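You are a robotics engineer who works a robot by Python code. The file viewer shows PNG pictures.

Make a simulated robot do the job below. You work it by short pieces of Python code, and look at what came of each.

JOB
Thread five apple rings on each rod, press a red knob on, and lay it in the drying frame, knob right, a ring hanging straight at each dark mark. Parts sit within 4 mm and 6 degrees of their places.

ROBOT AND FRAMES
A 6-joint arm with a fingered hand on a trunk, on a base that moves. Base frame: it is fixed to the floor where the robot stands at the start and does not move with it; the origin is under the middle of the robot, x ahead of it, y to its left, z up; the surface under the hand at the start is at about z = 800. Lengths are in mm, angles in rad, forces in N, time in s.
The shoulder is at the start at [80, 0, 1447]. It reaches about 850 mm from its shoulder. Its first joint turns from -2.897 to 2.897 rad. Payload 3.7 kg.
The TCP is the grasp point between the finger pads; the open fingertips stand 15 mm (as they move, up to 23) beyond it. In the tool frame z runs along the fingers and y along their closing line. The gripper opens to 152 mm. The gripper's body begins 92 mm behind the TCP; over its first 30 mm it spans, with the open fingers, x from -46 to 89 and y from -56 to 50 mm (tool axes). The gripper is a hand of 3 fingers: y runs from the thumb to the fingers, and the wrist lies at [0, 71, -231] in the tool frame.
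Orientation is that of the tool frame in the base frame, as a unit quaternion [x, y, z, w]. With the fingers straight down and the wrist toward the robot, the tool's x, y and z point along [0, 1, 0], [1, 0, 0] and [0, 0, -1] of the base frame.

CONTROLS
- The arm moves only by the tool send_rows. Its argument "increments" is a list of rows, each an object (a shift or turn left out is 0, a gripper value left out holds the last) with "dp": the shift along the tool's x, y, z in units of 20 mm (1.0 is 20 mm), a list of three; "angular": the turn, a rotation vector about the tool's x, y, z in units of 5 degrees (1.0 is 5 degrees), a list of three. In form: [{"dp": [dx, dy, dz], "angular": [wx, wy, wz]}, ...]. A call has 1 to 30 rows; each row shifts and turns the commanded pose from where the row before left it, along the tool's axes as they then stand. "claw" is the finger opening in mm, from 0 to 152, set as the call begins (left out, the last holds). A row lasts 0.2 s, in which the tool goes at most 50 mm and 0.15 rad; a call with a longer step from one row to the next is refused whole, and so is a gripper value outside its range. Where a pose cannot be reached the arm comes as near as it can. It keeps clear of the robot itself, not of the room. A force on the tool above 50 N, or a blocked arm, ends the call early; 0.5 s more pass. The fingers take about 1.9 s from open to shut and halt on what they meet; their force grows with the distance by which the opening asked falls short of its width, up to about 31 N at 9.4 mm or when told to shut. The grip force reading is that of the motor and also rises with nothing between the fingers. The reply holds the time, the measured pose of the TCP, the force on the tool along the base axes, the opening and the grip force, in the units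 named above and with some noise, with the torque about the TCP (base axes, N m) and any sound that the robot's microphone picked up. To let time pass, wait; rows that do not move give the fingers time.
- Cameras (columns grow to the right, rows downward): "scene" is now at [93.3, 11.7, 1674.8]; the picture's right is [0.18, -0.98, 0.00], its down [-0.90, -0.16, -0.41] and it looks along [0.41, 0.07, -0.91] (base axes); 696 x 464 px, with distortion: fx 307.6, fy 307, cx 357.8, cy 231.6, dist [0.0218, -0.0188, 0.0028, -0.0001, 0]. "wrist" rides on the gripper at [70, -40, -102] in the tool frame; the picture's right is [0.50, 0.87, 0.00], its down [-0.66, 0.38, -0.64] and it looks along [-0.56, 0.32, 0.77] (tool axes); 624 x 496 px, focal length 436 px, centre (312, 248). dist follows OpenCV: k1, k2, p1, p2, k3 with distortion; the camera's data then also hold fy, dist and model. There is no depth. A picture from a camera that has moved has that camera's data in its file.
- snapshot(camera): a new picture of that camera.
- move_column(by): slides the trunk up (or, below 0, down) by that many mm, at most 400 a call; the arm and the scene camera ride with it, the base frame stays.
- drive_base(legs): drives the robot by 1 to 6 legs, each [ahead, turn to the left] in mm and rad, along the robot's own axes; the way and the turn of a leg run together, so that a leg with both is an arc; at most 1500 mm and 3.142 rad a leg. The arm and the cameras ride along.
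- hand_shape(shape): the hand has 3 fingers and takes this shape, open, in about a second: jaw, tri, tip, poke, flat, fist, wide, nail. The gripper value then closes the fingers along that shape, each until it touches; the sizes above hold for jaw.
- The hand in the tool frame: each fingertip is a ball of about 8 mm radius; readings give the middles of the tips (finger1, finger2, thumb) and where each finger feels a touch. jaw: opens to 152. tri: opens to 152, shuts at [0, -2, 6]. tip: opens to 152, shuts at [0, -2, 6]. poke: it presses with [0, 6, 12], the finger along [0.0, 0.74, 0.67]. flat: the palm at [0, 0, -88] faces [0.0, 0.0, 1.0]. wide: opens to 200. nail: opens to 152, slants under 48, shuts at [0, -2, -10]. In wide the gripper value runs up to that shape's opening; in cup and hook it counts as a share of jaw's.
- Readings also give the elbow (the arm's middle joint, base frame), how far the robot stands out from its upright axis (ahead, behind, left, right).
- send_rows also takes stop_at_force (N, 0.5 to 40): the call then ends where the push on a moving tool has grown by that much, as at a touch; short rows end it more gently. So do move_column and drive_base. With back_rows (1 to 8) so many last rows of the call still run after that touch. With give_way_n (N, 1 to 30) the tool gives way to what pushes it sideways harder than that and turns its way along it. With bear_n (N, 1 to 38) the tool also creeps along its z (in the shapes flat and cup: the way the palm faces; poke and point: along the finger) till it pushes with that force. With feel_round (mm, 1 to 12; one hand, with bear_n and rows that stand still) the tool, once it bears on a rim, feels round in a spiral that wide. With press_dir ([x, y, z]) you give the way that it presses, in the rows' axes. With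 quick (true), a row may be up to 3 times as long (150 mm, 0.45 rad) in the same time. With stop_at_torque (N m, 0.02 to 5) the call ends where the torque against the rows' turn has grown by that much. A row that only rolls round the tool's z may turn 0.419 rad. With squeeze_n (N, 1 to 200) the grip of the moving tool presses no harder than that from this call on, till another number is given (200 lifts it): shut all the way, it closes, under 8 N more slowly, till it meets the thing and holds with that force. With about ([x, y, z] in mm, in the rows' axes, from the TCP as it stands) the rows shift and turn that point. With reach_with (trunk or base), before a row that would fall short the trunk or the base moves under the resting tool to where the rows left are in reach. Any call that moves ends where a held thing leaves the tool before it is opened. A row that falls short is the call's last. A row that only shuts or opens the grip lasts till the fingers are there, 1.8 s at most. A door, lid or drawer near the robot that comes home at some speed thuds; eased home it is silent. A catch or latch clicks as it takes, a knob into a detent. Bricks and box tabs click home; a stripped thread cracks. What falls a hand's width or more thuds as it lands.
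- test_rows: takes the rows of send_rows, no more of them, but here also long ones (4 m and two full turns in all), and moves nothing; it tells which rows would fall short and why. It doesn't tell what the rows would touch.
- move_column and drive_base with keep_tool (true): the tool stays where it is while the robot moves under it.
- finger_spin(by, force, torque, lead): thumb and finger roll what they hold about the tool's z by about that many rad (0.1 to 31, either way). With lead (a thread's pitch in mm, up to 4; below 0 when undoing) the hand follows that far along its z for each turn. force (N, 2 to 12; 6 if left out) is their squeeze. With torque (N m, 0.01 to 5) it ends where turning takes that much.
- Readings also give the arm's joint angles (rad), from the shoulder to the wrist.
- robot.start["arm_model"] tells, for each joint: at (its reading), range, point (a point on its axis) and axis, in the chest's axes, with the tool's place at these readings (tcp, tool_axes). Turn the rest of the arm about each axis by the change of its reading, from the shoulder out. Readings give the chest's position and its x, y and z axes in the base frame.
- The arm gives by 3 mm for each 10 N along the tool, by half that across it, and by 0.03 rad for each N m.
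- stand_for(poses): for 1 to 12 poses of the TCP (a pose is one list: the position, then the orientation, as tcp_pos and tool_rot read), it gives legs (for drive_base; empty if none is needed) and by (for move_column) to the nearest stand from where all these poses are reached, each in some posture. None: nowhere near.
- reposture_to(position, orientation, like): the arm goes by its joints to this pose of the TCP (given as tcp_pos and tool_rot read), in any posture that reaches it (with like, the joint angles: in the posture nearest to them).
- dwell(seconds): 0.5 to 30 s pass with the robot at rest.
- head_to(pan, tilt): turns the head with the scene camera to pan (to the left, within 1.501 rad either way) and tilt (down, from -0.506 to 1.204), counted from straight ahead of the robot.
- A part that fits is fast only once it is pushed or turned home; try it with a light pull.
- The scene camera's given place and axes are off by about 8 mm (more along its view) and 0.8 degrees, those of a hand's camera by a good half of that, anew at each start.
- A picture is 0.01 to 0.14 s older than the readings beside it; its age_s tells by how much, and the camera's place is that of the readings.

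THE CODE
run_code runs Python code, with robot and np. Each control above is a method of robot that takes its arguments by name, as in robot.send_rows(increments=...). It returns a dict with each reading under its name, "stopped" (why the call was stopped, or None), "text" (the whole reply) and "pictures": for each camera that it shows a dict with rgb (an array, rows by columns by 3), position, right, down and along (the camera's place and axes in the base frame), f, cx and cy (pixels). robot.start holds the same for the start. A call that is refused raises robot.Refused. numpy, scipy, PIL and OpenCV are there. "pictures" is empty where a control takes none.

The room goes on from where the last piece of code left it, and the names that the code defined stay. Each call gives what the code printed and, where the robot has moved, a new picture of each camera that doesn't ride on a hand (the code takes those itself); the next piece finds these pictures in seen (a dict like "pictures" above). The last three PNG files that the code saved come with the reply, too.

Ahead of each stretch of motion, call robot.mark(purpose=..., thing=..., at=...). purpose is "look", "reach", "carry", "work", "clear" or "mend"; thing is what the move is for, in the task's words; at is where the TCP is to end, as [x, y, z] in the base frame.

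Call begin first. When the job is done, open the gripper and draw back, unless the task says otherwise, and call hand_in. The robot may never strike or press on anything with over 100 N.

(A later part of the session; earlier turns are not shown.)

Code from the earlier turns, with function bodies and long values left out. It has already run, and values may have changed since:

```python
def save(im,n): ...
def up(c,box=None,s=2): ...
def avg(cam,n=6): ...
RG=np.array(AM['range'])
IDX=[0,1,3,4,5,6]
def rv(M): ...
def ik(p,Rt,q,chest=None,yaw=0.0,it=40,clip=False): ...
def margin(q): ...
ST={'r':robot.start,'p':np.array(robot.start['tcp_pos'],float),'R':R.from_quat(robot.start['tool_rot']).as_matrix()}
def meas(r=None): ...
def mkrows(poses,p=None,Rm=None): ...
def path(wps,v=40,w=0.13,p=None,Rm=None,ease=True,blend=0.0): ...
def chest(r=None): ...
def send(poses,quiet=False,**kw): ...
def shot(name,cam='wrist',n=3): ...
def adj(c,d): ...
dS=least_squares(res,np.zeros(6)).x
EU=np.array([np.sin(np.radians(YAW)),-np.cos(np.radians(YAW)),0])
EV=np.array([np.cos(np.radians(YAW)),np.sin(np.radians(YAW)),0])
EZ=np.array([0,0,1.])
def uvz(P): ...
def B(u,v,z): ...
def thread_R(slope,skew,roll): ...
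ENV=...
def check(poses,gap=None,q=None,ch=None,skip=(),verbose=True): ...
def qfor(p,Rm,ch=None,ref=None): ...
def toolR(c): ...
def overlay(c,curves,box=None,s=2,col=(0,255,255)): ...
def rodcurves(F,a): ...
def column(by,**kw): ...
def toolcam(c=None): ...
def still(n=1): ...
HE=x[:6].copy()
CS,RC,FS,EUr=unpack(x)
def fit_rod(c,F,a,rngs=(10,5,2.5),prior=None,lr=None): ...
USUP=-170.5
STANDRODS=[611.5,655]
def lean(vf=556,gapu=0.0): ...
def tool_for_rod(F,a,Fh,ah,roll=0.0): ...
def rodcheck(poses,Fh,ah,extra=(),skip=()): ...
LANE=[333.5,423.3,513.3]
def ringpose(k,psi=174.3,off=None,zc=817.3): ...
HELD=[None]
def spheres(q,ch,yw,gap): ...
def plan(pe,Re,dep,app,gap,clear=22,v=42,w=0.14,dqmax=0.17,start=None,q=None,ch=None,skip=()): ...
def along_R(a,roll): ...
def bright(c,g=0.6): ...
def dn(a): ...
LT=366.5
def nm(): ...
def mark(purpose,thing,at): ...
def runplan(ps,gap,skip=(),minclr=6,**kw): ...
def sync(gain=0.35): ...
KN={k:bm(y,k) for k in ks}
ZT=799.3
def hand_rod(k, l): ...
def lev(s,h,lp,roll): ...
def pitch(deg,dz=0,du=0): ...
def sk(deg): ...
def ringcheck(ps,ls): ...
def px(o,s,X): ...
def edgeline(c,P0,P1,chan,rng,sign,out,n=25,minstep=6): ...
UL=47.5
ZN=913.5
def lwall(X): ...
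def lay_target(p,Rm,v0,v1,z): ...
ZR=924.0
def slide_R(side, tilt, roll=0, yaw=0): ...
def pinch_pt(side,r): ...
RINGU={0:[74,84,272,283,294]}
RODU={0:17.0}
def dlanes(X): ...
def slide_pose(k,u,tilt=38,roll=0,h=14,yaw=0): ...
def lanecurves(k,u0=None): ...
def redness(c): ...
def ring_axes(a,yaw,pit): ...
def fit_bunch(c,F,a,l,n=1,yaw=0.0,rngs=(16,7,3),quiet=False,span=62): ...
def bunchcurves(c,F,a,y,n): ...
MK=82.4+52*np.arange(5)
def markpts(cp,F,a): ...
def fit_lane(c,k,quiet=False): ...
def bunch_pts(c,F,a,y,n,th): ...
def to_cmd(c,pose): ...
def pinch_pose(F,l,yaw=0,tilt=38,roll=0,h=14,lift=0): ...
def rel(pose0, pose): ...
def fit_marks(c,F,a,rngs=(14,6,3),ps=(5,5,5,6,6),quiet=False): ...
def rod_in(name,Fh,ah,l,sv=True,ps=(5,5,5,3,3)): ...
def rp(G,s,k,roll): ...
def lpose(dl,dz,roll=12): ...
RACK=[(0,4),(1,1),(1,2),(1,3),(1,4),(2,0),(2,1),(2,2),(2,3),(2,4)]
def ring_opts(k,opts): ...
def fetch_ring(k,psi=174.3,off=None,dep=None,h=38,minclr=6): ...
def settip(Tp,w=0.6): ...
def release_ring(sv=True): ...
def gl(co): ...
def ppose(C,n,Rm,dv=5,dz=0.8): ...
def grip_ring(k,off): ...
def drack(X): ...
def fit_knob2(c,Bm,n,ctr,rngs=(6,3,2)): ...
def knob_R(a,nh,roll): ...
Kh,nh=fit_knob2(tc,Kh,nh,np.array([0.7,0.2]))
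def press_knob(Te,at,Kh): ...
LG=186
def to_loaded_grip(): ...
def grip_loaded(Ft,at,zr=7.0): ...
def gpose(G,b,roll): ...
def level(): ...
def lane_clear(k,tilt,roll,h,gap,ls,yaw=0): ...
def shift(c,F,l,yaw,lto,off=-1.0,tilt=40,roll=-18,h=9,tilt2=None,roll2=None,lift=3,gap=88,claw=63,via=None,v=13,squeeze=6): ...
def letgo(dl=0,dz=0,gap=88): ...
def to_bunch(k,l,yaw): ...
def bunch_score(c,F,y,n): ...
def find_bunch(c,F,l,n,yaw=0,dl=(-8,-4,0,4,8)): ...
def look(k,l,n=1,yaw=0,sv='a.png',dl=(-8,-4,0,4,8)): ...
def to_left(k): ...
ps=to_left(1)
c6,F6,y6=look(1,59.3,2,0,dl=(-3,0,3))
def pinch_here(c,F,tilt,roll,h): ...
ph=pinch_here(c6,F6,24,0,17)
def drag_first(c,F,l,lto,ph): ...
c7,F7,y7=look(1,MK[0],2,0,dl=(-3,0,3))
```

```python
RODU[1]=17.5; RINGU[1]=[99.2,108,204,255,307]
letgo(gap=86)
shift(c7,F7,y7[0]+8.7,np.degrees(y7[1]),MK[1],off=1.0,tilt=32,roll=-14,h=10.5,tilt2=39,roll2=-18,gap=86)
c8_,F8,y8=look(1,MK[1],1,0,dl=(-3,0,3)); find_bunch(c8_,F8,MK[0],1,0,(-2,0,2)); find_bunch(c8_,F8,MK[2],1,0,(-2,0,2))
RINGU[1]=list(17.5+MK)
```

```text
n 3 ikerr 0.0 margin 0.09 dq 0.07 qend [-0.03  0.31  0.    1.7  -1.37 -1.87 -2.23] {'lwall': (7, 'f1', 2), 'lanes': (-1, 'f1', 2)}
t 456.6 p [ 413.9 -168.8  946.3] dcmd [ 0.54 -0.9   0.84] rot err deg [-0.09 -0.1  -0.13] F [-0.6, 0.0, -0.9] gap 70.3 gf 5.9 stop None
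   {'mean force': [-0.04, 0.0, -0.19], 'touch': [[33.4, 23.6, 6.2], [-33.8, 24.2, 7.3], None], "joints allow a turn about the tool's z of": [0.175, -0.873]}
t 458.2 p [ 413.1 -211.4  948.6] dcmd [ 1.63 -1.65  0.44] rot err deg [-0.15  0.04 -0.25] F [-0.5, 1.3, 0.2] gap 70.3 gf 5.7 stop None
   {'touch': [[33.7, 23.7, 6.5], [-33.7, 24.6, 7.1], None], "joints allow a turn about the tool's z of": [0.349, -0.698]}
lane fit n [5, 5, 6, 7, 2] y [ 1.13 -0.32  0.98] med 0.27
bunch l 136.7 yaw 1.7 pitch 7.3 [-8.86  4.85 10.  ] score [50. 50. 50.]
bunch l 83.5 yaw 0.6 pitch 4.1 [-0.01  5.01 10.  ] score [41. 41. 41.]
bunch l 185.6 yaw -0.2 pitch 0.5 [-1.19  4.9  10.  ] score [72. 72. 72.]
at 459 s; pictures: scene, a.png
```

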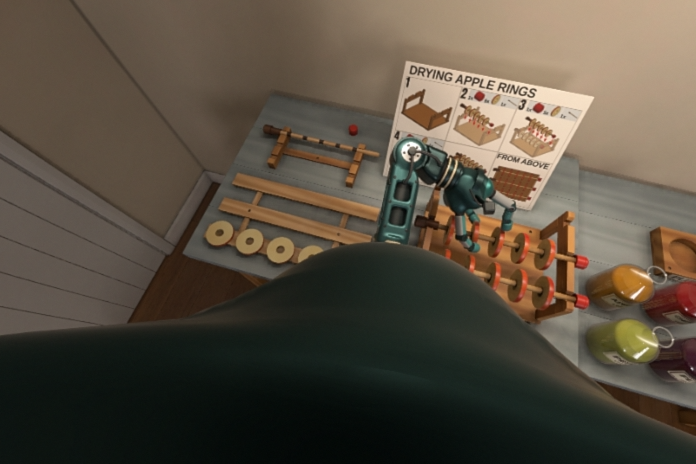

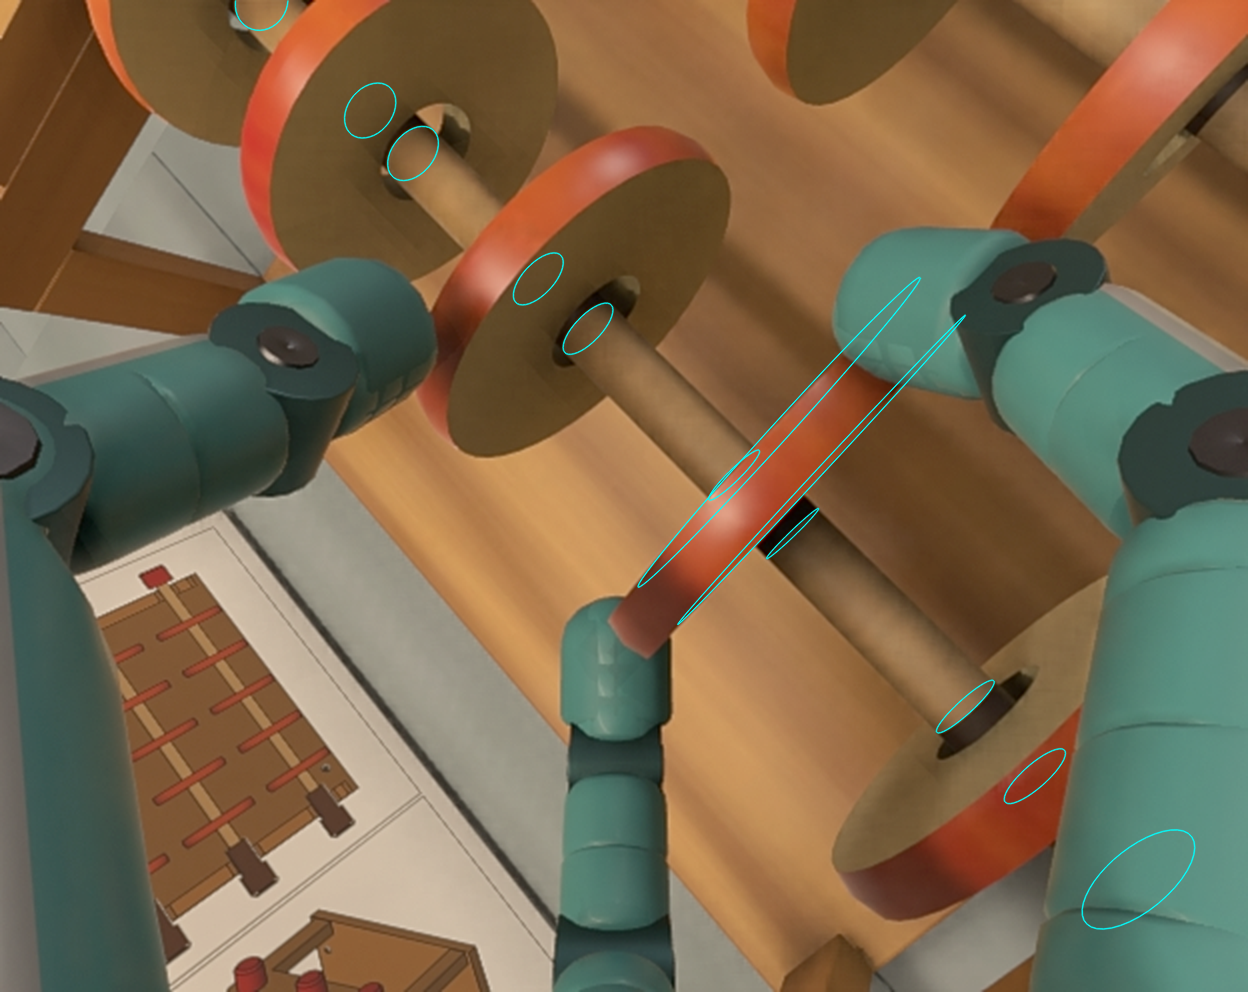

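```python
letgo(gap=87)
Gh=np.array([0,-5.2,7.2]); ah=np.array([1.,0,0]); Fh=Gh-ah*137
gR,RR=tool_for_rod(FS[2],EU,Fh,ah,17); DZ=-85
print(qfor(gR,RR,chest()[0]+EZ*DZ))
mark('clear','apple ring',ST['p']+EZ*50)
up_=[(ST['p']+B(0,2.5,9),ST['R']),(ST['p']+B(0,7,28),ST['R']),(ST['p']+B(0,10,52),ST['R'])]; check(up_,gap=87); send(up_,quiet=True)
Sc=adj(avg('scene',6),dS)
mark('reach','rod',gR)
ps=plan(gR-RR[:,2]*40-EZ*DZ,RR,EZ*50,EZ*25,60)
r=runplan(ps,60,claw=37)
column(DZ); sync()
c=shot('j1',n=3); tc=toolcam(c); p,Rm=meas()
Ft,at=fit_marks(tc,Rm.T@(FS[2]-p),Rm.T@EU,ps=(5,5,5,1,1)); Ft,at=fit_rod(tc,Ft,at,(4,2)); print('rod',uvz(p+Rm@Ft),uvz(Rm@at)*100,'old',uvz(FS[2]))
save(overlay(bright(tc),rodcurves(Ft,at)),'a.png')
Sc=adj(avg('scene',6),dS); save(up(bright(Sc,0.7),(400,150,640,350),5),'b.png')
```

```text
[-0.57  0.9   0.    0.69 -0.75 -0.87 -2.2 ]
n 3 ikerr 0.0 margin 0.24 dq 0.08 qend [ 0.04  0.38  0.    1.71 -1.47 -1.76 -2.41] {'lwall': (43, 'f1', 0), 'lanes': (1, 'f1', 0)}
n 15 ikerr 0.02 margin 0.23 dq 0.12 qend [-0.58  0.85  0.    0.94 -0.66 -1.03 -2.34] {'lwall': (30, 'f1', 3), 'lanes': (39, 'f0', 2)}
t 465.4 p [668.9 285.5 955.9] dcmd [1.07 0.29 0.05] rot err deg [-0.18 -0.17 -0.31] F [-0.6, -0.2, 0.4] gap 35.9 gf 0.0 stop None
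   {"joints allow a turn about the tool's z of": [0.524, -0.349]}
t 467.0 p [669.2 285.2 871.2] dcmd [ 1.37 -0.01  0.35] rot err deg [-0.18 -0.17 -0.31] F [1.0, -0.4, -0.8] gap 35.9 gf 0.0 stop None
chest [0.1, -0.5, 1247.8] [-0.583, 0.857, 0.0, 0.922, -0.675, -1.021, -2.328]
marks n [12, 18, 18, 0, 0] y [-0.7   0.08  0.27 -0.71 -0.25] sd [0.1  0.24 0.18 0.59 0.46] med 0.3
rod fit n 45 y [-0.05 -0.03 -0.29 -0.01 -0.3 ] sd [0.12 0.08 0.5  0.3  0.84] med 0.13
rod [-487.89  655.71  827.06] [100.    -0.32   0.04] old [-487.13  654.98  827.24]
at 467 s; pictures: scene, a.png, b.png
```

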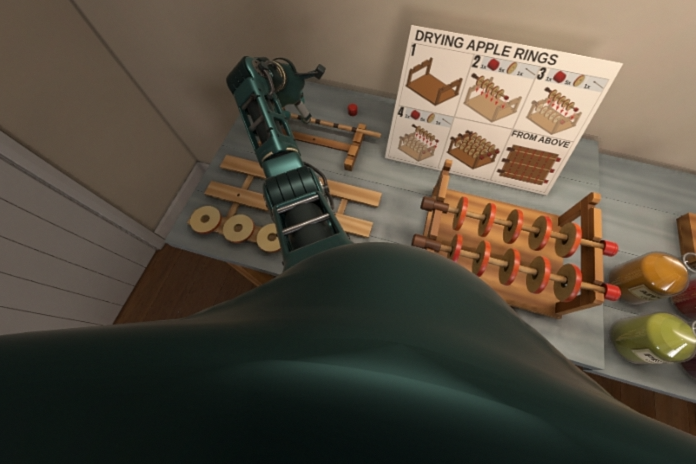

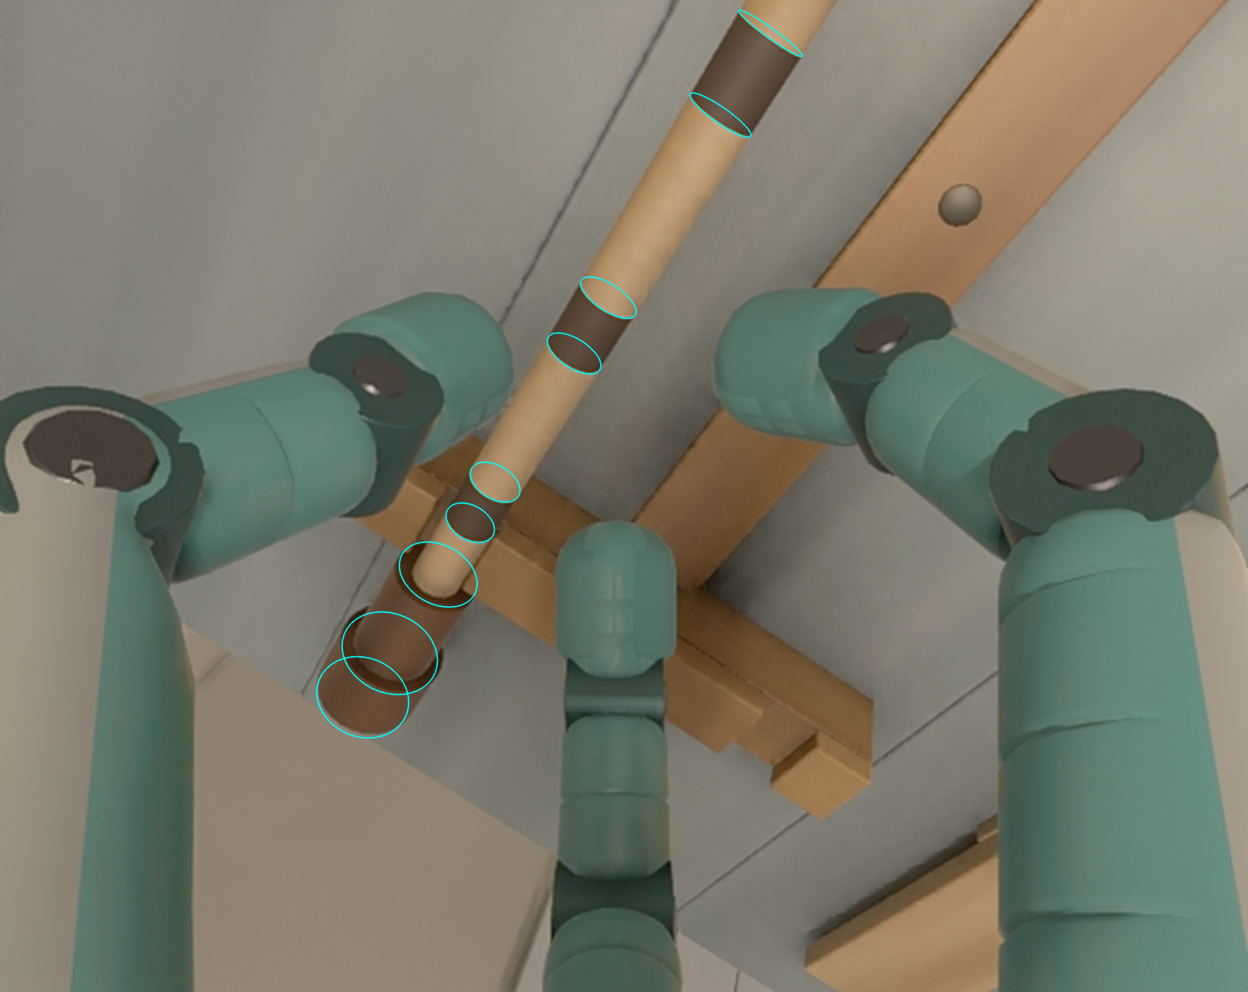

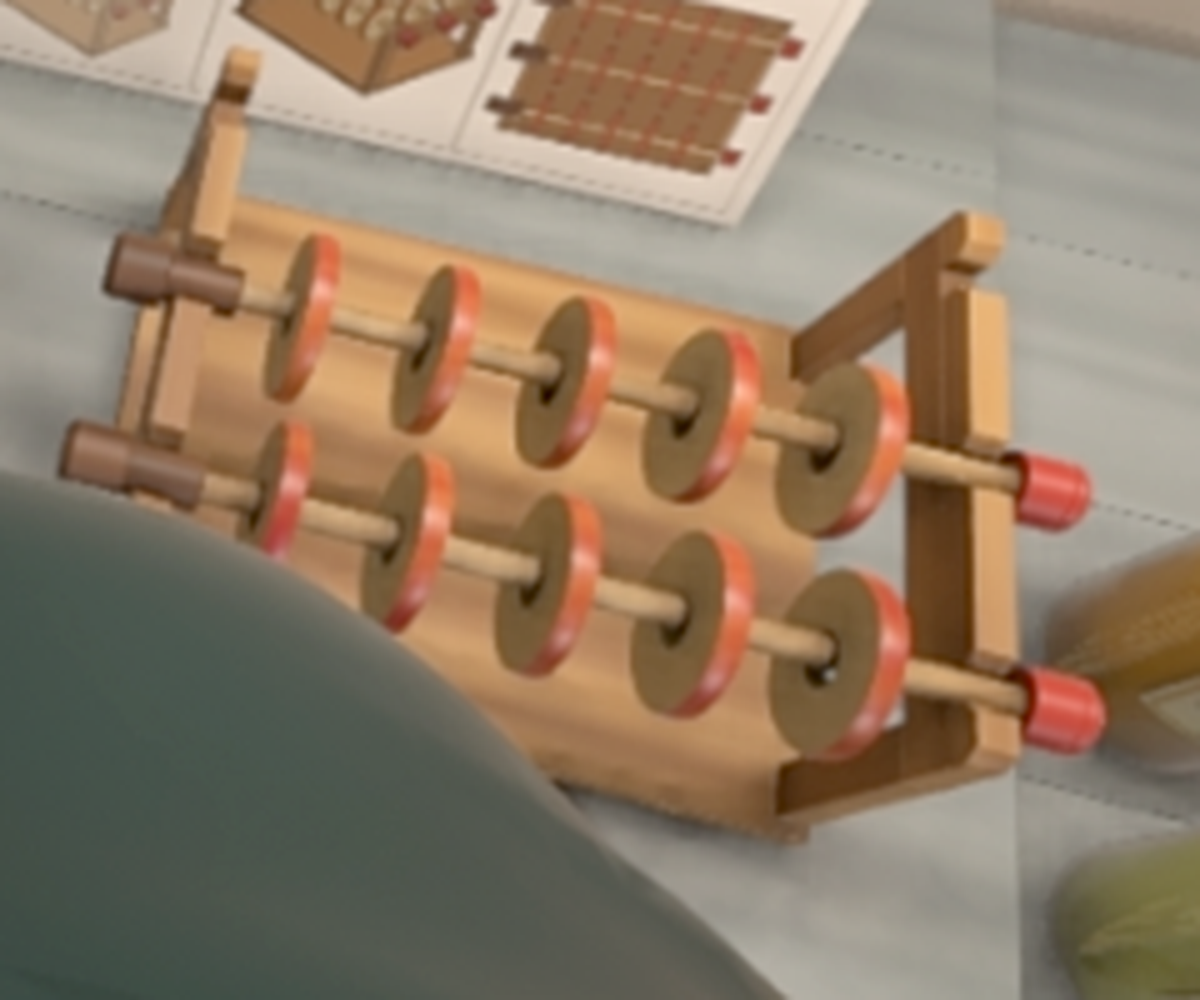

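```python
d=(Ft+at*137)-(Gh+[0,0,1.0]); print(d)
ps=path([(ST['p']+ST['R']@(d*[1,1,0.6]),None),(ST['p']+ST['R']@d,None)],v=14); check(ps,gap=37,skip=('stand',))
send(ps+[ps[-1]],quiet=True)
F_,a_=rod_in('j2',Fh,ah,137,sv=False,ps=(5,5,5,1,1)); e=(F_+a_*137)-Gh; e[0]=0; print('err',e)
if abs(e[2])>0.6 or abs(e[1])>1.3:
    send([(ST['p']+ST['R']@e,ST['R'])]*3,quiet=True); F_,a_=rod_in('j3',F_-e,a_,137,sv=False,ps=(5,5,5,1,1))
assert 6.6<(F_+a_*137)[2]<8.1
r=send(still(7),claw=13,squeeze_n=11); print(r['fingertips'])
Fh3,ah3=rod_in('j4',F_,a_,137)
```

```text
[-0.85  1.31 39.14]
n 4 ikerr 0.01 margin 0.64 dq 0.09 qend [-0.58  0.91  0.    0.68 -0.76 -0.86 -2.18] {'table': (15, 'f1', 3)}
rod fit n 48 y [-0.05 -0.05 -0.2  -0.09 -0.29] sd [0.1  0.06 0.32 0.2  0.56] med 0.22
grip point [-0.46 -5.71  7.34] dir [100.    -0.1    0.25] | foot [-487.67  656.85  827.58] tip [-152.67  655.62  827.81]
err [ 0.   -0.51  0.14]
t 470.5 p [680.2 284.3 833.4] dcmd [ 1.63 -0.69  0.23] rot err deg [-0.13 -0.12 -0.22] F [-0.4, -0.2, 0.3] gap 18.3 gf 11.1 stop None
   {'mean force': [0.07, 0.0, 0.18], 'touch': [[6.9, -0.3, 6.1], [-7.1, -1.3, 4.6], [1.0, -12.2, 6.8]], "joints allow a turn about the tool's z of": [0.349, -0.524]}
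[[8.7, 4.6, 1.8], [-7.4, 3.6, 2.4], [0.6, -17.6, 6.2]]
rod fit n 38 y [-0.07 -0.05 -0.27  0.11 -0.48] sd [0.11 0.06 0.38 0.22 0.63] med 0.2
grip point [-0.35 -6.66  8.01] dir [100.    -0.85   0.5 ] | foot [-487.74  656.76  827.64] tip [-152.74  658.17  827.81]
at 471 s; pictures: scene, a.png
```

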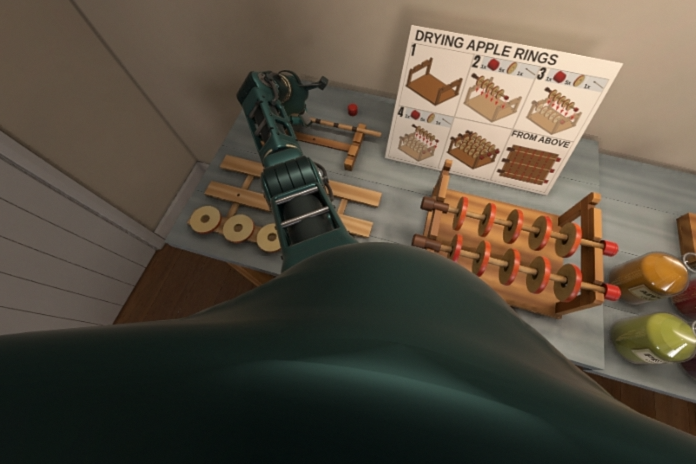

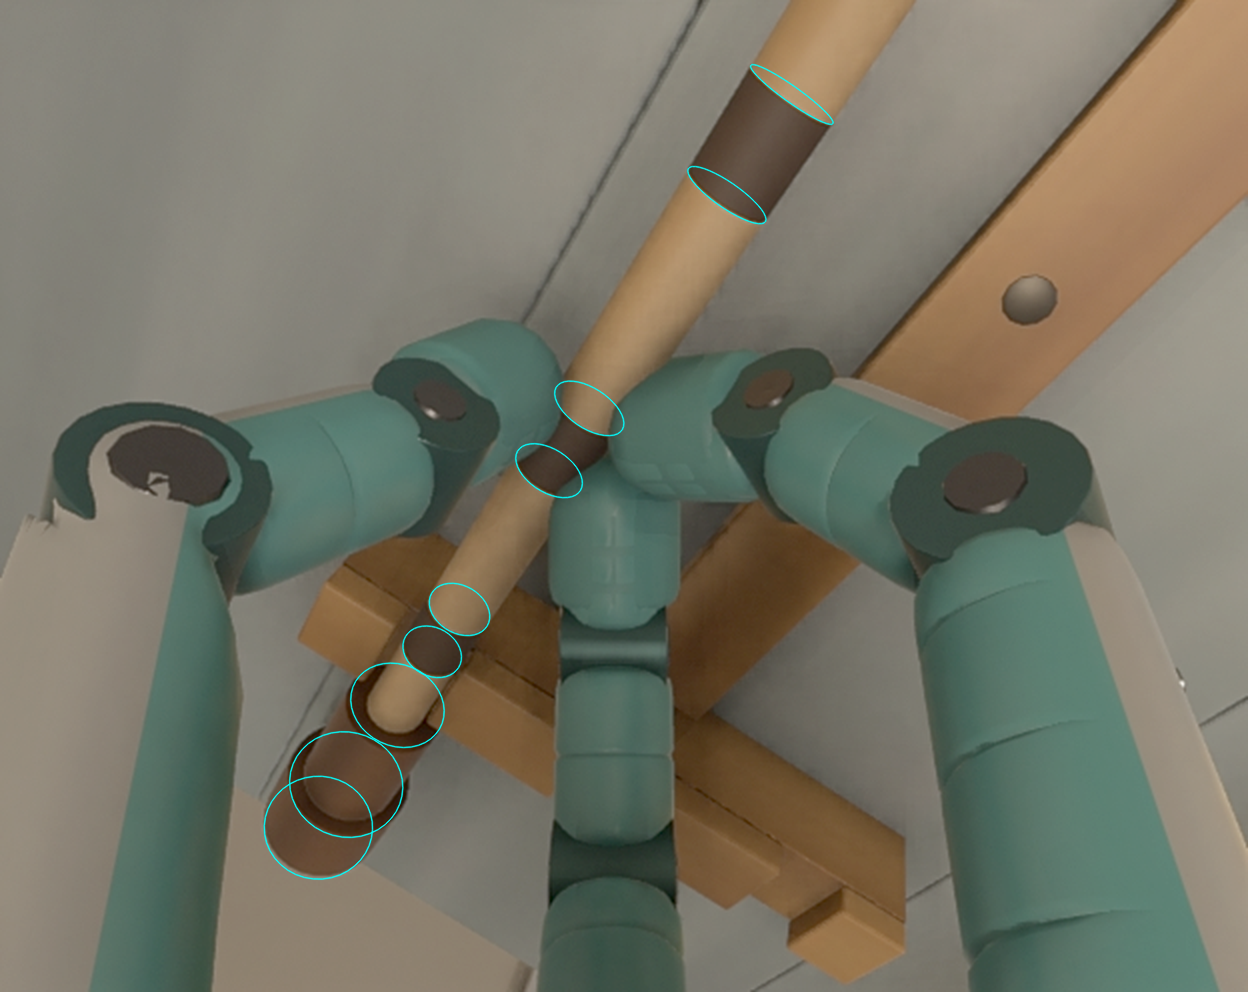

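```python
STANDRODS[:]=[]
c0=chest()[0]*[1,1,0]+[0,0,1338]; yw=chest()[1]
for vf in (549,556):
    FL,aL=lean(vf,-2.0); print('foot v',vf,uvz(FL+aL*LT))
    for roll in (0,15,25,35,48,60,75,90,100,110,121,135):
        Rt=along_R(aL,roll); mg=9; out={}
        for l,gap,held in ((337,66,'ring'),(340,80,None),(352,80,None),(366,80,None),(LT+32,66,'ring'),(LT+62,25,None)):
            HELD[0]=held; q=qfor(FL+aL*l+dn(aL)*2,Rt,c0)
            if q is None: mg=-9; continue
            n_,X,rr=spheres(q,c0,yw,gap); mg=min(mg,margin(q))
            for k in ('lanes','rwall','lwall','bottles','card'):
                dd=ENV[k](X)-rr; j=dd.argmin()
                if k not in out or dd[j]<out[k][0]: out[k]=(round(float(dd[j])),n_[j],l)
        print('  ',roll,round(float(mg),2),np.round(q,2) if q is not None else None,{k:v for k,v in out.items() if v[0]<40})
HELD[0]=None
```

```text
foot v 549 [156.41 494.93 975.92]
   0 -0.04 [ 0.9   0.85  0.    0.96  0.36 -2.04 -2.08] {'lanes': (4, 'cam', 340)}
   15 0.05 [ 0.92  0.8   0.    1.07  0.47 -1.95 -2.24] {'lanes': (-16, 'cam', 340)}
   25 0.11 [ 0.94  0.76  0.    1.12  0.55 -1.89 -2.35] {'lanes': (-24, 'cam', 340), 'rwall': (34, 'cam', 428.5)}
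   35 0.18 [ 0.96  0.74  0.    1.15  0.64 -1.83 -2.47] {'lanes': (-28, 'cam', 340), 'rwall': (27, 'cam', 428.5)}
   48 0.25 [ 0.98  0.71  0.    1.17  0.77 -1.76 -2.64] {'lanes': (-19, 'cam', 337), 'rwall': (20, 'cam', 398.5)}
   60 0.19 [ 1.    0.69  0.    1.16  0.89 -1.7  -2.81] {'lanes': (-14, 'f0', 340), 'rwall': (16, 'cam', 398.5)}
   75 -0.05 [ 1.02  0.68  0.    1.12  1.06 -1.65 -3.05] {'lanes': (-11, 'f0', 366), 'rwall': (16, 'cam', 398.5)}
   90 -0.69 [ 1.03  1.39  0.   -0.56  1.3  -1.35  2.11] {'lanes': (-12, 'f0', 352), 'rwall': (22, 'cam', 398.5)}
   100 -0.61 [ 1.04  1.34  0.   -0.48  1.34 -1.46  1.99] {'lanes': (-5, 'f0', 352), 'rwall': (29, 'cam', 398.5)}
   110 -0.52 [ 1.04  1.28  0.   -0.38  1.38 -1.57  1.9 ] {'lanes': (5, 'f0', 352), 'rwall': (38, 'cam', 398.5)}
   121 -0.4 [ 1.04  1.21  0.   -0.23  1.42 -1.7   1.83] {'lanes': (17, 'f0', 352)}
   135 -0.31 [ 1.04  0.97  0.    0.29  1.54 -1.88  1.95] {'lanes': (18, 'wrist', 337), 'rwall': (30, 'fore', 337), 'bottles': (32, 'fore', 428.5)}
foot v 556 [155.04 491.96 975.24]
   0 -0.05 [ 0.91  0.82  0.    1.03  0.38 -2.06 -2.05] {'lanes': (5, 'cam', 337)}
   15 0.04 [ 0.93  0.76  0.    1.13  0.48 -1.97 -2.2 ] {'lanes': (-13, 'cam', 340)}
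   25 0.1 [ 0.95  0.73  0.    1.18  0.56 -1.91 -2.31] {'lanes': (-22, 'cam', 352), 'rwall': (34, 'cam', 428.5)}
   35 0.16 [ 0.97  0.7   0.    1.21  0.65 -1.84 -2.43] {'lanes': (-26, 'cam', 340), 'rwall': (26, 'cam', 428.5)}
   48 0.24 [ 0.99  0.67  0.    1.23  0.77 -1.76 -2.6 ] {'lanes': (-25, 'cam', 337), 'rwall': (20, 'cam', 428.5)}
   60 0.23 [ 1.01  0.66  0.    1.23  0.89 -1.7  -2.78] {'lanes': (-13, 'f0', 337), 'rwall': (17, 'cam', 398.5)}
   75 -0.01 [ 1.03  0.65  0.    1.18  1.06 -1.65 -3.01] {'lanes': (-13, 'f0', 340), 'rwall': (16, 'cam', 398.5)}
   90 -0.67 [ 1.05  1.41  0.   -0.64  1.32 -1.32  2.06] {'lanes': (-13, 'f0', 366), 'rwall': (21, 'cam', 398.5)}
   100 -0.6 [ 1.05  1.36  0.   -0.56  1.36 -1.43  1.95] {'lanes': (-9, 'f0', 352), 'rwall': (28, 'cam', 398.5)}
   110 -0.51 [ 1.06  1.31  0.   -0.47  1.39 -1.55  1.85] {'lanes': (0, 'f0', 352), 'rwall': (37, 'cam', 398.5)}
   121 -0.38 [ 1.06  1.24  0.   -0.34  1.42 -1.68  1.76] {'lanes': (12, 'f0', 352)}
   135 -0.29 [ 1.05  1.13  0.   -0.1   1.48 -1.85  1.71] {'lanes': (16, 'wrist', 337), 'rwall': (29, 'fore', 337), 'bottles': (33, 'fore', 428.5)}
at 471 s; pictures: none, as the robot has not moved
```

```python
def dev_R(a,roll,du,dv):
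    # tool axis steeper by du, and its palm swung away from the robot by dv (degrees)
    s=np.degrees(np.arcsin(a[2])); k=np.degrees(np.arctan2(-(a@EV),a@EU)); return thread_R(s+du,k-dv,roll)[0]
def evalR(F,a,Rt,cz,cases,keys=('lanes','rwall','lwall','bottles','card')):
    c0=chest()[0]*[1,1,0]+[0,0,cz]; mg=9; out={}; q=None
    for l,gap,held in cases:
        HELD[0]=held; P=F+a*(l-5.5)+dn(a)*2-Rt@np.array([0,0,6.])
        q=qfor(P,Rt,c0) if q is None else ik(P,Rt,q,c0,yw)[0]
        if q is None: HELD[0]=None; return -9,{}
        n_,X,rr=spheres(q,c0,yw,gap); mg=min(mg,margin(q)); keep=np.array([x!='ring' for x in n_]); X=X[keep]; rr=rr[keep]; n_=[x for x in n_ if x!='ring']
        for k in keys:
            dd=ENV[k](X)-rr; j=dd.argmin()
            if k not in out or dd[j]<out[k][0]: out[k]=(round(float(dd[j]),1),n_[j],l)
    HELD[0]=None; return round(float(mg),2),out
FL,aL=lean(553,-2.0)
cases=((340,78,None),(354,78,None),(368,78,None),(386,78,None),(LT+32,66,None))
R_=[]
for cz in (1338,1390):
  for roll in (-30,-15,0,15,30,45,60,75):
    for du,dv in ((0,0),(8,0),(15,0),(0,10),(0,15),(10,10),(-8,12),(-12,0),(15,15),(20,0),(8,-10),(0,-12)):
        mg,o=evalR(FL,aL,dev_R(aL,roll,du,dv),cz,cases)
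        if o: R_.append((min(v[0] for v in o.values()),mg,cz,roll,du,dv,{k:v for k,v in o.items() if v[0]<30}))
for cz in (1338,1390):
    print(cz); [print('  ',x) for x in sorted([x for x in R_ if x[1]>=0.03 and x[2]==cz],key=lambda x:-x[0])[:12]]
```

```text
1338
   (11.7, 0.07, 1338, 30, 20, 0, {'lanes': (11.7, 'f0', 340)})
   (8.9, 0.1, 1338, 30, 15, 15, {'lanes': (8.9, 'f0', 340)})
   (5.1, 0.03, 1338, 15, 10, 10, {'lanes': (5.1, 'cam', 340)})
   (4.9, 0.09, 1338, 30, 15, 0, {'lanes': (4.9, 'cam', 340)})
   (2.1, 0.18, 1338, 45, 20, 0, {'lanes': (2.1, 'f0', 340)})
   (1.4, 0.11, 1338, 30, 10, 10, {'lanes': (1.4, 'cam', 340)})
   (0.2, 0.19, 1338, 45, 15, 0, {'lanes': (0.2, 'f0', 340)})
   (-0.3, 0.18, 1338, 45, 15, 15, {'lanes': (-0.3, 'f0', 340)})
   (-2.0, 0.04, 1338, 0, 0, 15, {'lanes': (-2.0, 'cam', 340)})
   (-2.1, 0.2, 1338, 45, 10, 10, {'lanes': (-2.1, 'f0', 340)})
   (-3.1, 0.03, 1338, 60, 15, 15, {'lanes': (-3.1, 'f0', 340)})
   (-3.3, 0.04, 1338, 15, 0, -12, {'lanes': (-3.3, 'cam', 340)})
1390
   (24.5, 0.11, 1390, 0, 15, 15, {'lanes': (24.5, 'f0', 340)})
   (18.5, 0.18, 1390, 15, 15, 15, {'lanes': (18.5, 'cam', 340)})
   (18.3, 0.04, 1390, -15, 15, 15, {'lanes': (18.3, 'f2', 368)})
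   (18.0, 0.11, 1390, 0, 10, 10, {'lanes': (18.0, 'cam', 340)})
   (17.9, 0.04, 1390, 0, 15, 0, {'lanes': (17.9, 'f2', 340)})
   (15.7, 0.14, 1390, 15, 15, 0, {'lanes': (15.7, 'f0', 340)})
   (15.2, 0.07, 1390, 0, 8, 0, {'lanes': (15.2, 'f2', 340)})
   (15.0, 0.12, 1390, 15, 20, 0, {'lanes': (15.0, 'f0', 340)})
   (12.6, 0.05, 1390, -15, 10, 10, {'lanes': (12.6, 'f2', 368)})
   (11.7, 0.23, 1390, 30, 20, 0, {'lanes': (11.7, 'f0', 340)})
   (9.8, 0.19, 1390, -15, 0, 10, {'lanes': (9.8, 'f2', 354)})
   (9.0, 0.15, 1390, 15, 8, -10, {'lanes': (9.0, 'cam', 340)})
at 471 s; pictures: none, as the robot has not moved
```

```python
import inspect
import dis
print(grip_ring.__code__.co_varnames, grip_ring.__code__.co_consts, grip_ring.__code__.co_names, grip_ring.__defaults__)
s=avg('scene',3); from PIL import Image
Image.fromarray(s['rgb']).resize((1392,928),Image.LANCZOS).save('s.png')
w=avg('wrist',2); Image.fromarray(w['rgb']).save('w.png')
print(ST['r']['text']); print(RG, IDX); print(LT,LG,USUP,UL,ZN,ZT, KN, RACK)
```

```text
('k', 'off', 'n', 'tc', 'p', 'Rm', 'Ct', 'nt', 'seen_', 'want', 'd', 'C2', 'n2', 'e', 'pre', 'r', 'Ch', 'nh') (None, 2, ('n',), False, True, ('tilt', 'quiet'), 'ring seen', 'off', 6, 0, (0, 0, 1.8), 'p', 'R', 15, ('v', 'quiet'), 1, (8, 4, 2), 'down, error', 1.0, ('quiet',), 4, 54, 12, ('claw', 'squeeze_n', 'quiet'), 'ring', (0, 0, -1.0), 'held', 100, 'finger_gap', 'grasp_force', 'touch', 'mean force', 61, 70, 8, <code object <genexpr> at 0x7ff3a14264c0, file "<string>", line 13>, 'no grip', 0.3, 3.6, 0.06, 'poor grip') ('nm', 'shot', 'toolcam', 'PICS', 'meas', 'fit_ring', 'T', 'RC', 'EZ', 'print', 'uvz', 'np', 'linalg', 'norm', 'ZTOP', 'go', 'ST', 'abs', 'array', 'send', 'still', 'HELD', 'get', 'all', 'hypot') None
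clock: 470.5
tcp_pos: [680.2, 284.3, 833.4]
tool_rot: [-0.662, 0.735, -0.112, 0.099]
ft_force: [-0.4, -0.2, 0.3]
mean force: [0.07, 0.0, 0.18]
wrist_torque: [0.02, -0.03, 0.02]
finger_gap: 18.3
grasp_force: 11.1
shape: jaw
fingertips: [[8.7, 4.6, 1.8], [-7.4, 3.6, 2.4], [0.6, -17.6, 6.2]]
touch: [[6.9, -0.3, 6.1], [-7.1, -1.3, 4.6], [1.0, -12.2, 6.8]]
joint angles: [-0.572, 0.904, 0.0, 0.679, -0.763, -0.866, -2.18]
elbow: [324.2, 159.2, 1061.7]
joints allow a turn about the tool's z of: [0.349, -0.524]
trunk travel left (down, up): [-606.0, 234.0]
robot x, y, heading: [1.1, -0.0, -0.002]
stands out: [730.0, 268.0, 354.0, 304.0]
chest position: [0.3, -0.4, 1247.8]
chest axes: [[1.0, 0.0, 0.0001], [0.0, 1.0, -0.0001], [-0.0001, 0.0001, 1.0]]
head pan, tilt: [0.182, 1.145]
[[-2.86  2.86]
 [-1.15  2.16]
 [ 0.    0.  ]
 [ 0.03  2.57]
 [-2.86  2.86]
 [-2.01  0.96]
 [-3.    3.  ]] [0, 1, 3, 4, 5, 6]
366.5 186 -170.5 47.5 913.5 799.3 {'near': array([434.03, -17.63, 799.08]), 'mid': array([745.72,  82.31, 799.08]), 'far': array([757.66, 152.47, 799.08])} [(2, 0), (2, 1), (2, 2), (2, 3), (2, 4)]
at 471 s; pictures: s.png, w.png
```

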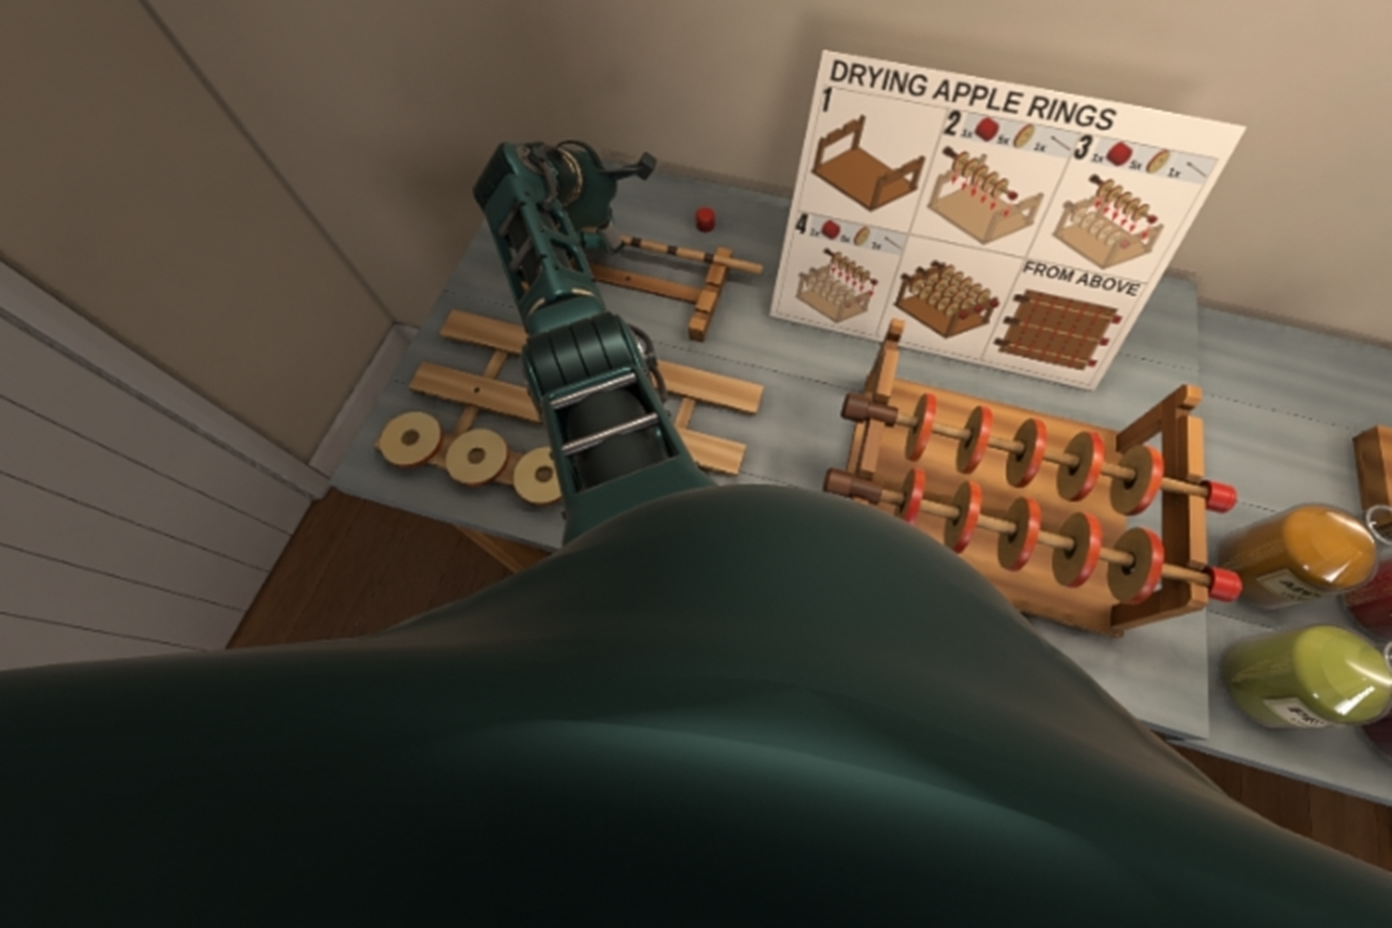

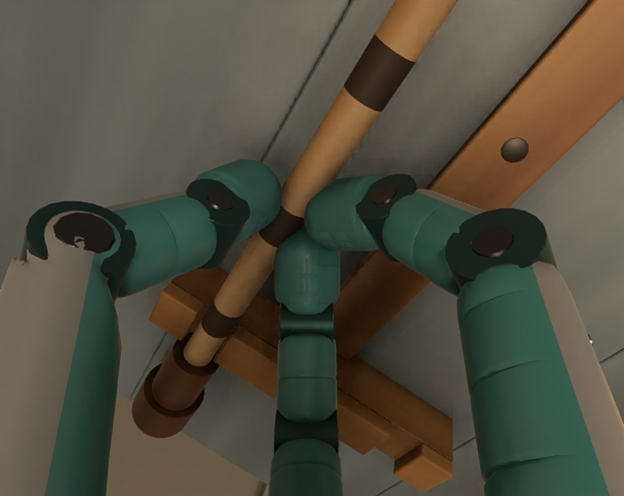

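```python
print('Kh,nh',Kh,nh)
FL,aL=lean(554,-2.0); print(uvz(FL),uvz(aL),uvz(FL+aL*LT))
c_,yw=chest()
# reach of row-2 rings at several chest heights
for cz in (1338,1365,1390,1410,1430):
    c0=c_*[1,1,0]+[0,0,cz]; o=[]
    for k in RACK:
        g,Rg=ringpose(k,174.3,-7*EV); q=qfor(g,Rg,c0); q2=qfor(g+EZ*38,Rg,c0)
        o.append((None if q is None else round(float(margin(q)),2),None if q2 is None else round(float(margin(q2)),2)))
    print(cz,o)
# knob-press pose
def evalK(F,a,Rk,cz,keys=('lanes','rwall','lwall','bottles','card')):
    c0=c_*[1,1,0]+[0,0,cz]; mg=9; out={}; q=None; qs=[]
    for l,gap in ((LT+44,22),(LT,22),(350,22),(350,38),(367,38)):
        HELD[0]=None; P=F+a*l-Rk@np.array([0,0,18.])
        q=qfor(P,Rk,c0) if q is None else ik(P,Rk,q,c0,yw)[0]
        if q is None: return -9,{},None
        n_,X,rr=spheres(q,c0,yw,gap); mg=min(mg,margin(q)); qs.append(q)
        for k in keys:
            dd=ENV[k](X)-rr; j=dd.argmin()
            if k not in out or dd[j]<out[k][0]: out[k]=(round(float(dd[j]),1),n_[j],round(l))
    return round(float(mg),2),out,qs[2]
for cz in (1338,1390,1430,1470):
    for roll in (-30,-15,0,15,30):
        m,o,q=evalK(FL,aL,along_R(aL,roll),cz); print(cz,roll,m,o.get('lanes'),o.get('bottles'),None if q is None else q.round(2))
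```

```text
Kh,nh [-0.29  2.61 19.41] [ 0.06 -0.13 -0.99]
[-166.27  554.    810.92] [ 0.88 -0.17  0.45] [155.45 492.8  975.44]
1338 [(0.57, 0.46), (0.47, 0.36), (0.45, 0.33), (0.49, 0.38), (0.34, 0.21)]
1365 [(0.66, 0.54), (0.55, 0.43), (0.53, 0.42), (0.58, 0.46), (0.43, 0.3)]
1390 [(0.76, 0.62), (0.62, 0.51), (0.61, 0.49), (0.67, 0.54), (0.52, 0.38)]
1410 [(0.59, 0.69), (0.68, 0.57), (0.67, 0.55), (0.75, 0.61), (0.6, 0.46)]
1430 [(None, 0.74), (0.75, 0.63), (0.73, 0.62), (0.81, 0.68), (0.68, 0.53)]
1338 -30 -0.21 (-2.7, 'f2', 350) (108.9, 'wrist', 410) [ 0.79  0.83  0.    0.88  0.28 -2.22 -1.63]
1338 -15 -0.14 (5.5, 'f2', 350) (108.9, 'wrist', 410) [ 0.8   0.76  0.    1.04  0.33 -2.14 -1.79]
1338 0 -0.05 (14.5, 'cam', 350) (108.9, 'wrist', 410) [ 0.82  0.7   0.    1.17  0.39 -2.05 -1.95]
1338 15 0.03 (-2.8, 'cam', 350) (108.9, 'wrist', 410) [ 0.84  0.65  0.    1.27  0.48 -1.95 -2.12]
1338 30 0.13 (-8.2, 'cam', 350) (108.9, 'wrist', 410) [ 0.87  0.6   0.    1.33  0.59 -1.84 -2.3 ]
1390 -30 -9 None None None
1390 -15 0.05 (5.5, 'f2', 350) (108.9, 'wrist', 410) [ 0.8   0.76  0.    0.85  0.3  -1.96 -1.86]
1390 0 0.12 (14.5, 'cam', 350) (108.9, 'wrist', 410) [ 0.82  0.68  0.    1.    0.37 -1.88 -2.03]
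1390 15 0.19 (-2.8, 'cam', 350) (108.9, 'wrist', 410) [ 0.84  0.62  0.    1.11  0.46 -1.79 -2.21]
1390 30 0.28 (-8.2, 'cam', 350) (108.9, 'wrist', 410) [ 0.87  0.58  0.    1.17  0.57 -1.69 -2.4 ]
1430 -30 -9 None None None
1430 -15 -9 None None None
1430 0 0.28 (14.5, 'cam', 350) (108.9, 'wrist', 410) [ 0.82  0.7   0.    0.81  0.35 -1.72 -2.09]
1430 15 0.34 (-2.8, 'cam', 350) (108.9, 'wrist', 410) [ 0.84  0.63  0.    0.94  0.45 -1.64 -2.28]
1430 30 0.41 (-8.2, 'cam', 350) (108.9, 'wrist', 410) [ 0.87  0.58  0.    1.01  0.57 -1.56 -2.49]
1470 -30 -9 None None None
1470 -15 -9 None None None
1470 0 -9 None None None
1470 15 0.42 (-2.8, 'cam', 350) (108.9, 'wrist', 410) [ 0.84  0.68  0.    0.69  0.45 -1.46 -2.36]
1470 30 0.32 (-8.2, 'cam', 350) (108.9, 'wrist', 410) [ 0.87  0.62  0.    0.78  0.58 -1.4  -2.59]
at 471 s; pictures: none, as the robot has not moved
```

```python
Fh,ah=Fh3,ah3
c1=c_*[1,1,0]+[0,0,1390]
p0=ST['p']+EZ*(10+142); R0_=ST['R']
print(uvz(p0+R0_@(Fh+ah*137)))
W=[rp((-290,600,972),8,4,15), rp((-140,548,945),23,10.5,12), lpose(9,42), lpose(9,22)]
ps=path(W,v=36,w=0.1,p=p0,Rm=R0_,blend=0.8)
q_=ik(ST['p']+EZ*10,R0_,np.array(ST['r']['joint angles']),*chest())[0]
sq=check(ps+path([lpose(7,6),lpose(3,1.2),lpose(0,0.3)],v=8,p=ps[-1][0],Rm=ps[-1][1]),gap=14,q=q_,ch=c1); rodcheck(ps,Fh,ah)
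print(sq[:,8].round(2))
for gap in (78,84,88):
    for roll,du,dv in ((0,10,10),(0,10,5),(0,8,8),(5,10,8),(8,11,8),(0,12,0)):
        print(gap,roll,du,dv,evalR(FL,aL,dev_R(aL,roll,du,dv),1390,[(LT+32,66,'ring'),(340,66,'ring'),(337,gap,None),(LT+20,88,None)],keys=('lanes','lwall')))
```

```text
[-351.31  655.63  979.46]
n 17 ikerr 0.03 margin 0.26 dq 0.18 qend [-0.33  0.25  0.    1.45 -0.85 -1.16 -2.61] {}
rod clearance {'table': (26.5, 4, 11), 'stand': (6.2, 4, 11), 'lwall': (5.7, 232, 11)}
[0.73 0.66 0.6  0.55 0.5  0.45 0.41 0.37 0.32 0.28 0.26 0.3  0.31 0.33 0.35 0.38 0.39]
78 0 10 10 (0.11, {'lanes': (17.3, 'cam', 337), 'lwall': (55.8, 'f0', 337)})
78 0 10 5 (0.08, {'lanes': (20.0, 'cam', 337), 'lwall': (53.2, 'f0', 337)})
78 0 8 8 (0.11, {'lanes': (13.9, 'cam', 337), 'lwall': (55.6, 'f0', 337)})
78 5 10 8 (0.12, {'lanes': (12.2, 'cam', 337), 'lwall': (54.5, 'f0', 337)})
78 8 11 8 (0.13, {'lanes': (11.2, 'cam', 337), 'lwall': (54.1, 'f0', 337)})
78 0 12 0 (0.05, {'lanes': (15.9, 'f2', 337), 'lwall': (50.0, 'f0', 337)})
84 0 10 10 (0.11, {'lanes': (17.3, 'cam', 337), 'lwall': (55.9, 'f0', 337)})
84 0 10 5 (0.08, {'lanes': (20.0, 'cam', 337), 'lwall': (53.2, 'f0', 337)})
84 0 8 8 (0.11, {'lanes': (13.9, 'cam', 337), 'lwall': (55.6, 'f0', 337)})
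84 5 10 8 (0.12, {'lanes': (12.2, 'cam', 337), 'lwall': (54.4, 'f0', 337)})
84 8 11 8 (0.13, {'lanes': (11.2, 'cam', 337), 'lwall': (54.0, 'f0', 337)})
84 0 12 0 (0.05, {'lanes': (15.5, 'f2', 337), 'lwall': (49.8, 'f0', 337)})
88 0 10 10 (0.11, {'lanes': (17.3, 'cam', 337), 'lwall': (56.0, 'f0', 337)})
88 0 10 5 (0.08, {'lanes': (20.0, 'cam', 337), 'lwall': (53.2, 'f0', 337)})
88 0 8 8 (0.11, {'lanes': (13.9, 'cam', 337), 'lwall': (55.7, 'f0', 337)})
88 5 10 8 (0.12, {'lanes': (12.2, 'cam', 337), 'lwall': (54.4, 'f0', 337)})
88 8 11 8 (0.13, {'lanes': (11.2, 'cam', 337), 'lwall': (53.9, 'f0', 337)})
88 0 12 0 (0.05, {'lanes': (15.3, 'f2', 337), 'lwall': (49.7, 'f0', 337)})
at 471 s; pictures: none, as the robot has not moved
```

```python
mark('carry','rod',lpose(0,0.3)[0])
r=send(path([(ST['p']+EZ*3,None)],v=1.5,ease=False)+path([(ST['p']+EZ*10,None)],v=3.5,ease=False,p=ST['p']+EZ*3))
print(r['fingertips'],r['touch'])
F_,a_=rod_in(nm(),Fh3,ah3,137)
gp=F_+a_*137
assert 6<gp[2]<9.5 and np.linalg.norm(a_-ah3)<0.04 and r['finger_gap']>15,'rod moved'
r=column(142)
Fh,ah=rod_in(nm(),F_,a_,137)
```

```text
t 471.6 p [678.  284.1 840.9] dcmd [-0.57 -0.89 -2.27] rot err deg [-0.13 -0.12 -0.22] F [0.7, 0.1, -0.6] gap 18.4 gf 10.9 stop None
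   {'touch': [[7.5, -0.8, 5.4], [-6.9, -1.7, 6.1], [-0.3, -11.9, 7.6]], "joints allow a turn about the tool's z of": [0.349, -0.524]}
[[6.8, 4.7, 2.3], [-7.4, 3.6, 2.4], [0.6, -17.6, 6.2]] [[7.5, -0.8, 5.4], [-6.9, -1.7, 6.1], [-0.3, -11.9, 7.6]]
rod fit n 36 y [-0.05 -0.06 -0.19  0.18 -0.44] sd [0.12 0.06 0.4  0.25 0.66] med 0.24
grip point [-0.36 -6.69  8.12] dir [99.99 -0.77 -1.36] | foot [-487.31  655.49  832.65] tip [-152.36  654.83  838.68]
t 473.9 p [678.6 284.8 983.5] dcmd [ 0.03 -0.19 -1.67] rot err deg [-0.13 -0.12 -0.22] F [-0.6, -0.5, -1.0] gap 18.3 gf 10.9 stop None
   {'touch': [[7.0, -1.3, 5.5], [-6.7, -1.1, 6.5], [0.2, -12.3, 6.7]]}
chest [-0.1, -0.1, 1388.2] [-0.572, 0.897, 0.0, 0.733, -0.735, -0.902, -2.222]
rod fit n 35 y [-0.04 -0.01 -0.25  0.01 -0.42] sd [0.12 0.06 0.39 0.24 0.65] med 0.18
grip point [-0.34 -6.78  8.17] dir [99.98 -0.72 -1.64] | foot [-488.04  656.31  974.89] tip [-153.11  655.19  981.77]
at 474 s; pictures: scene, a.png
```

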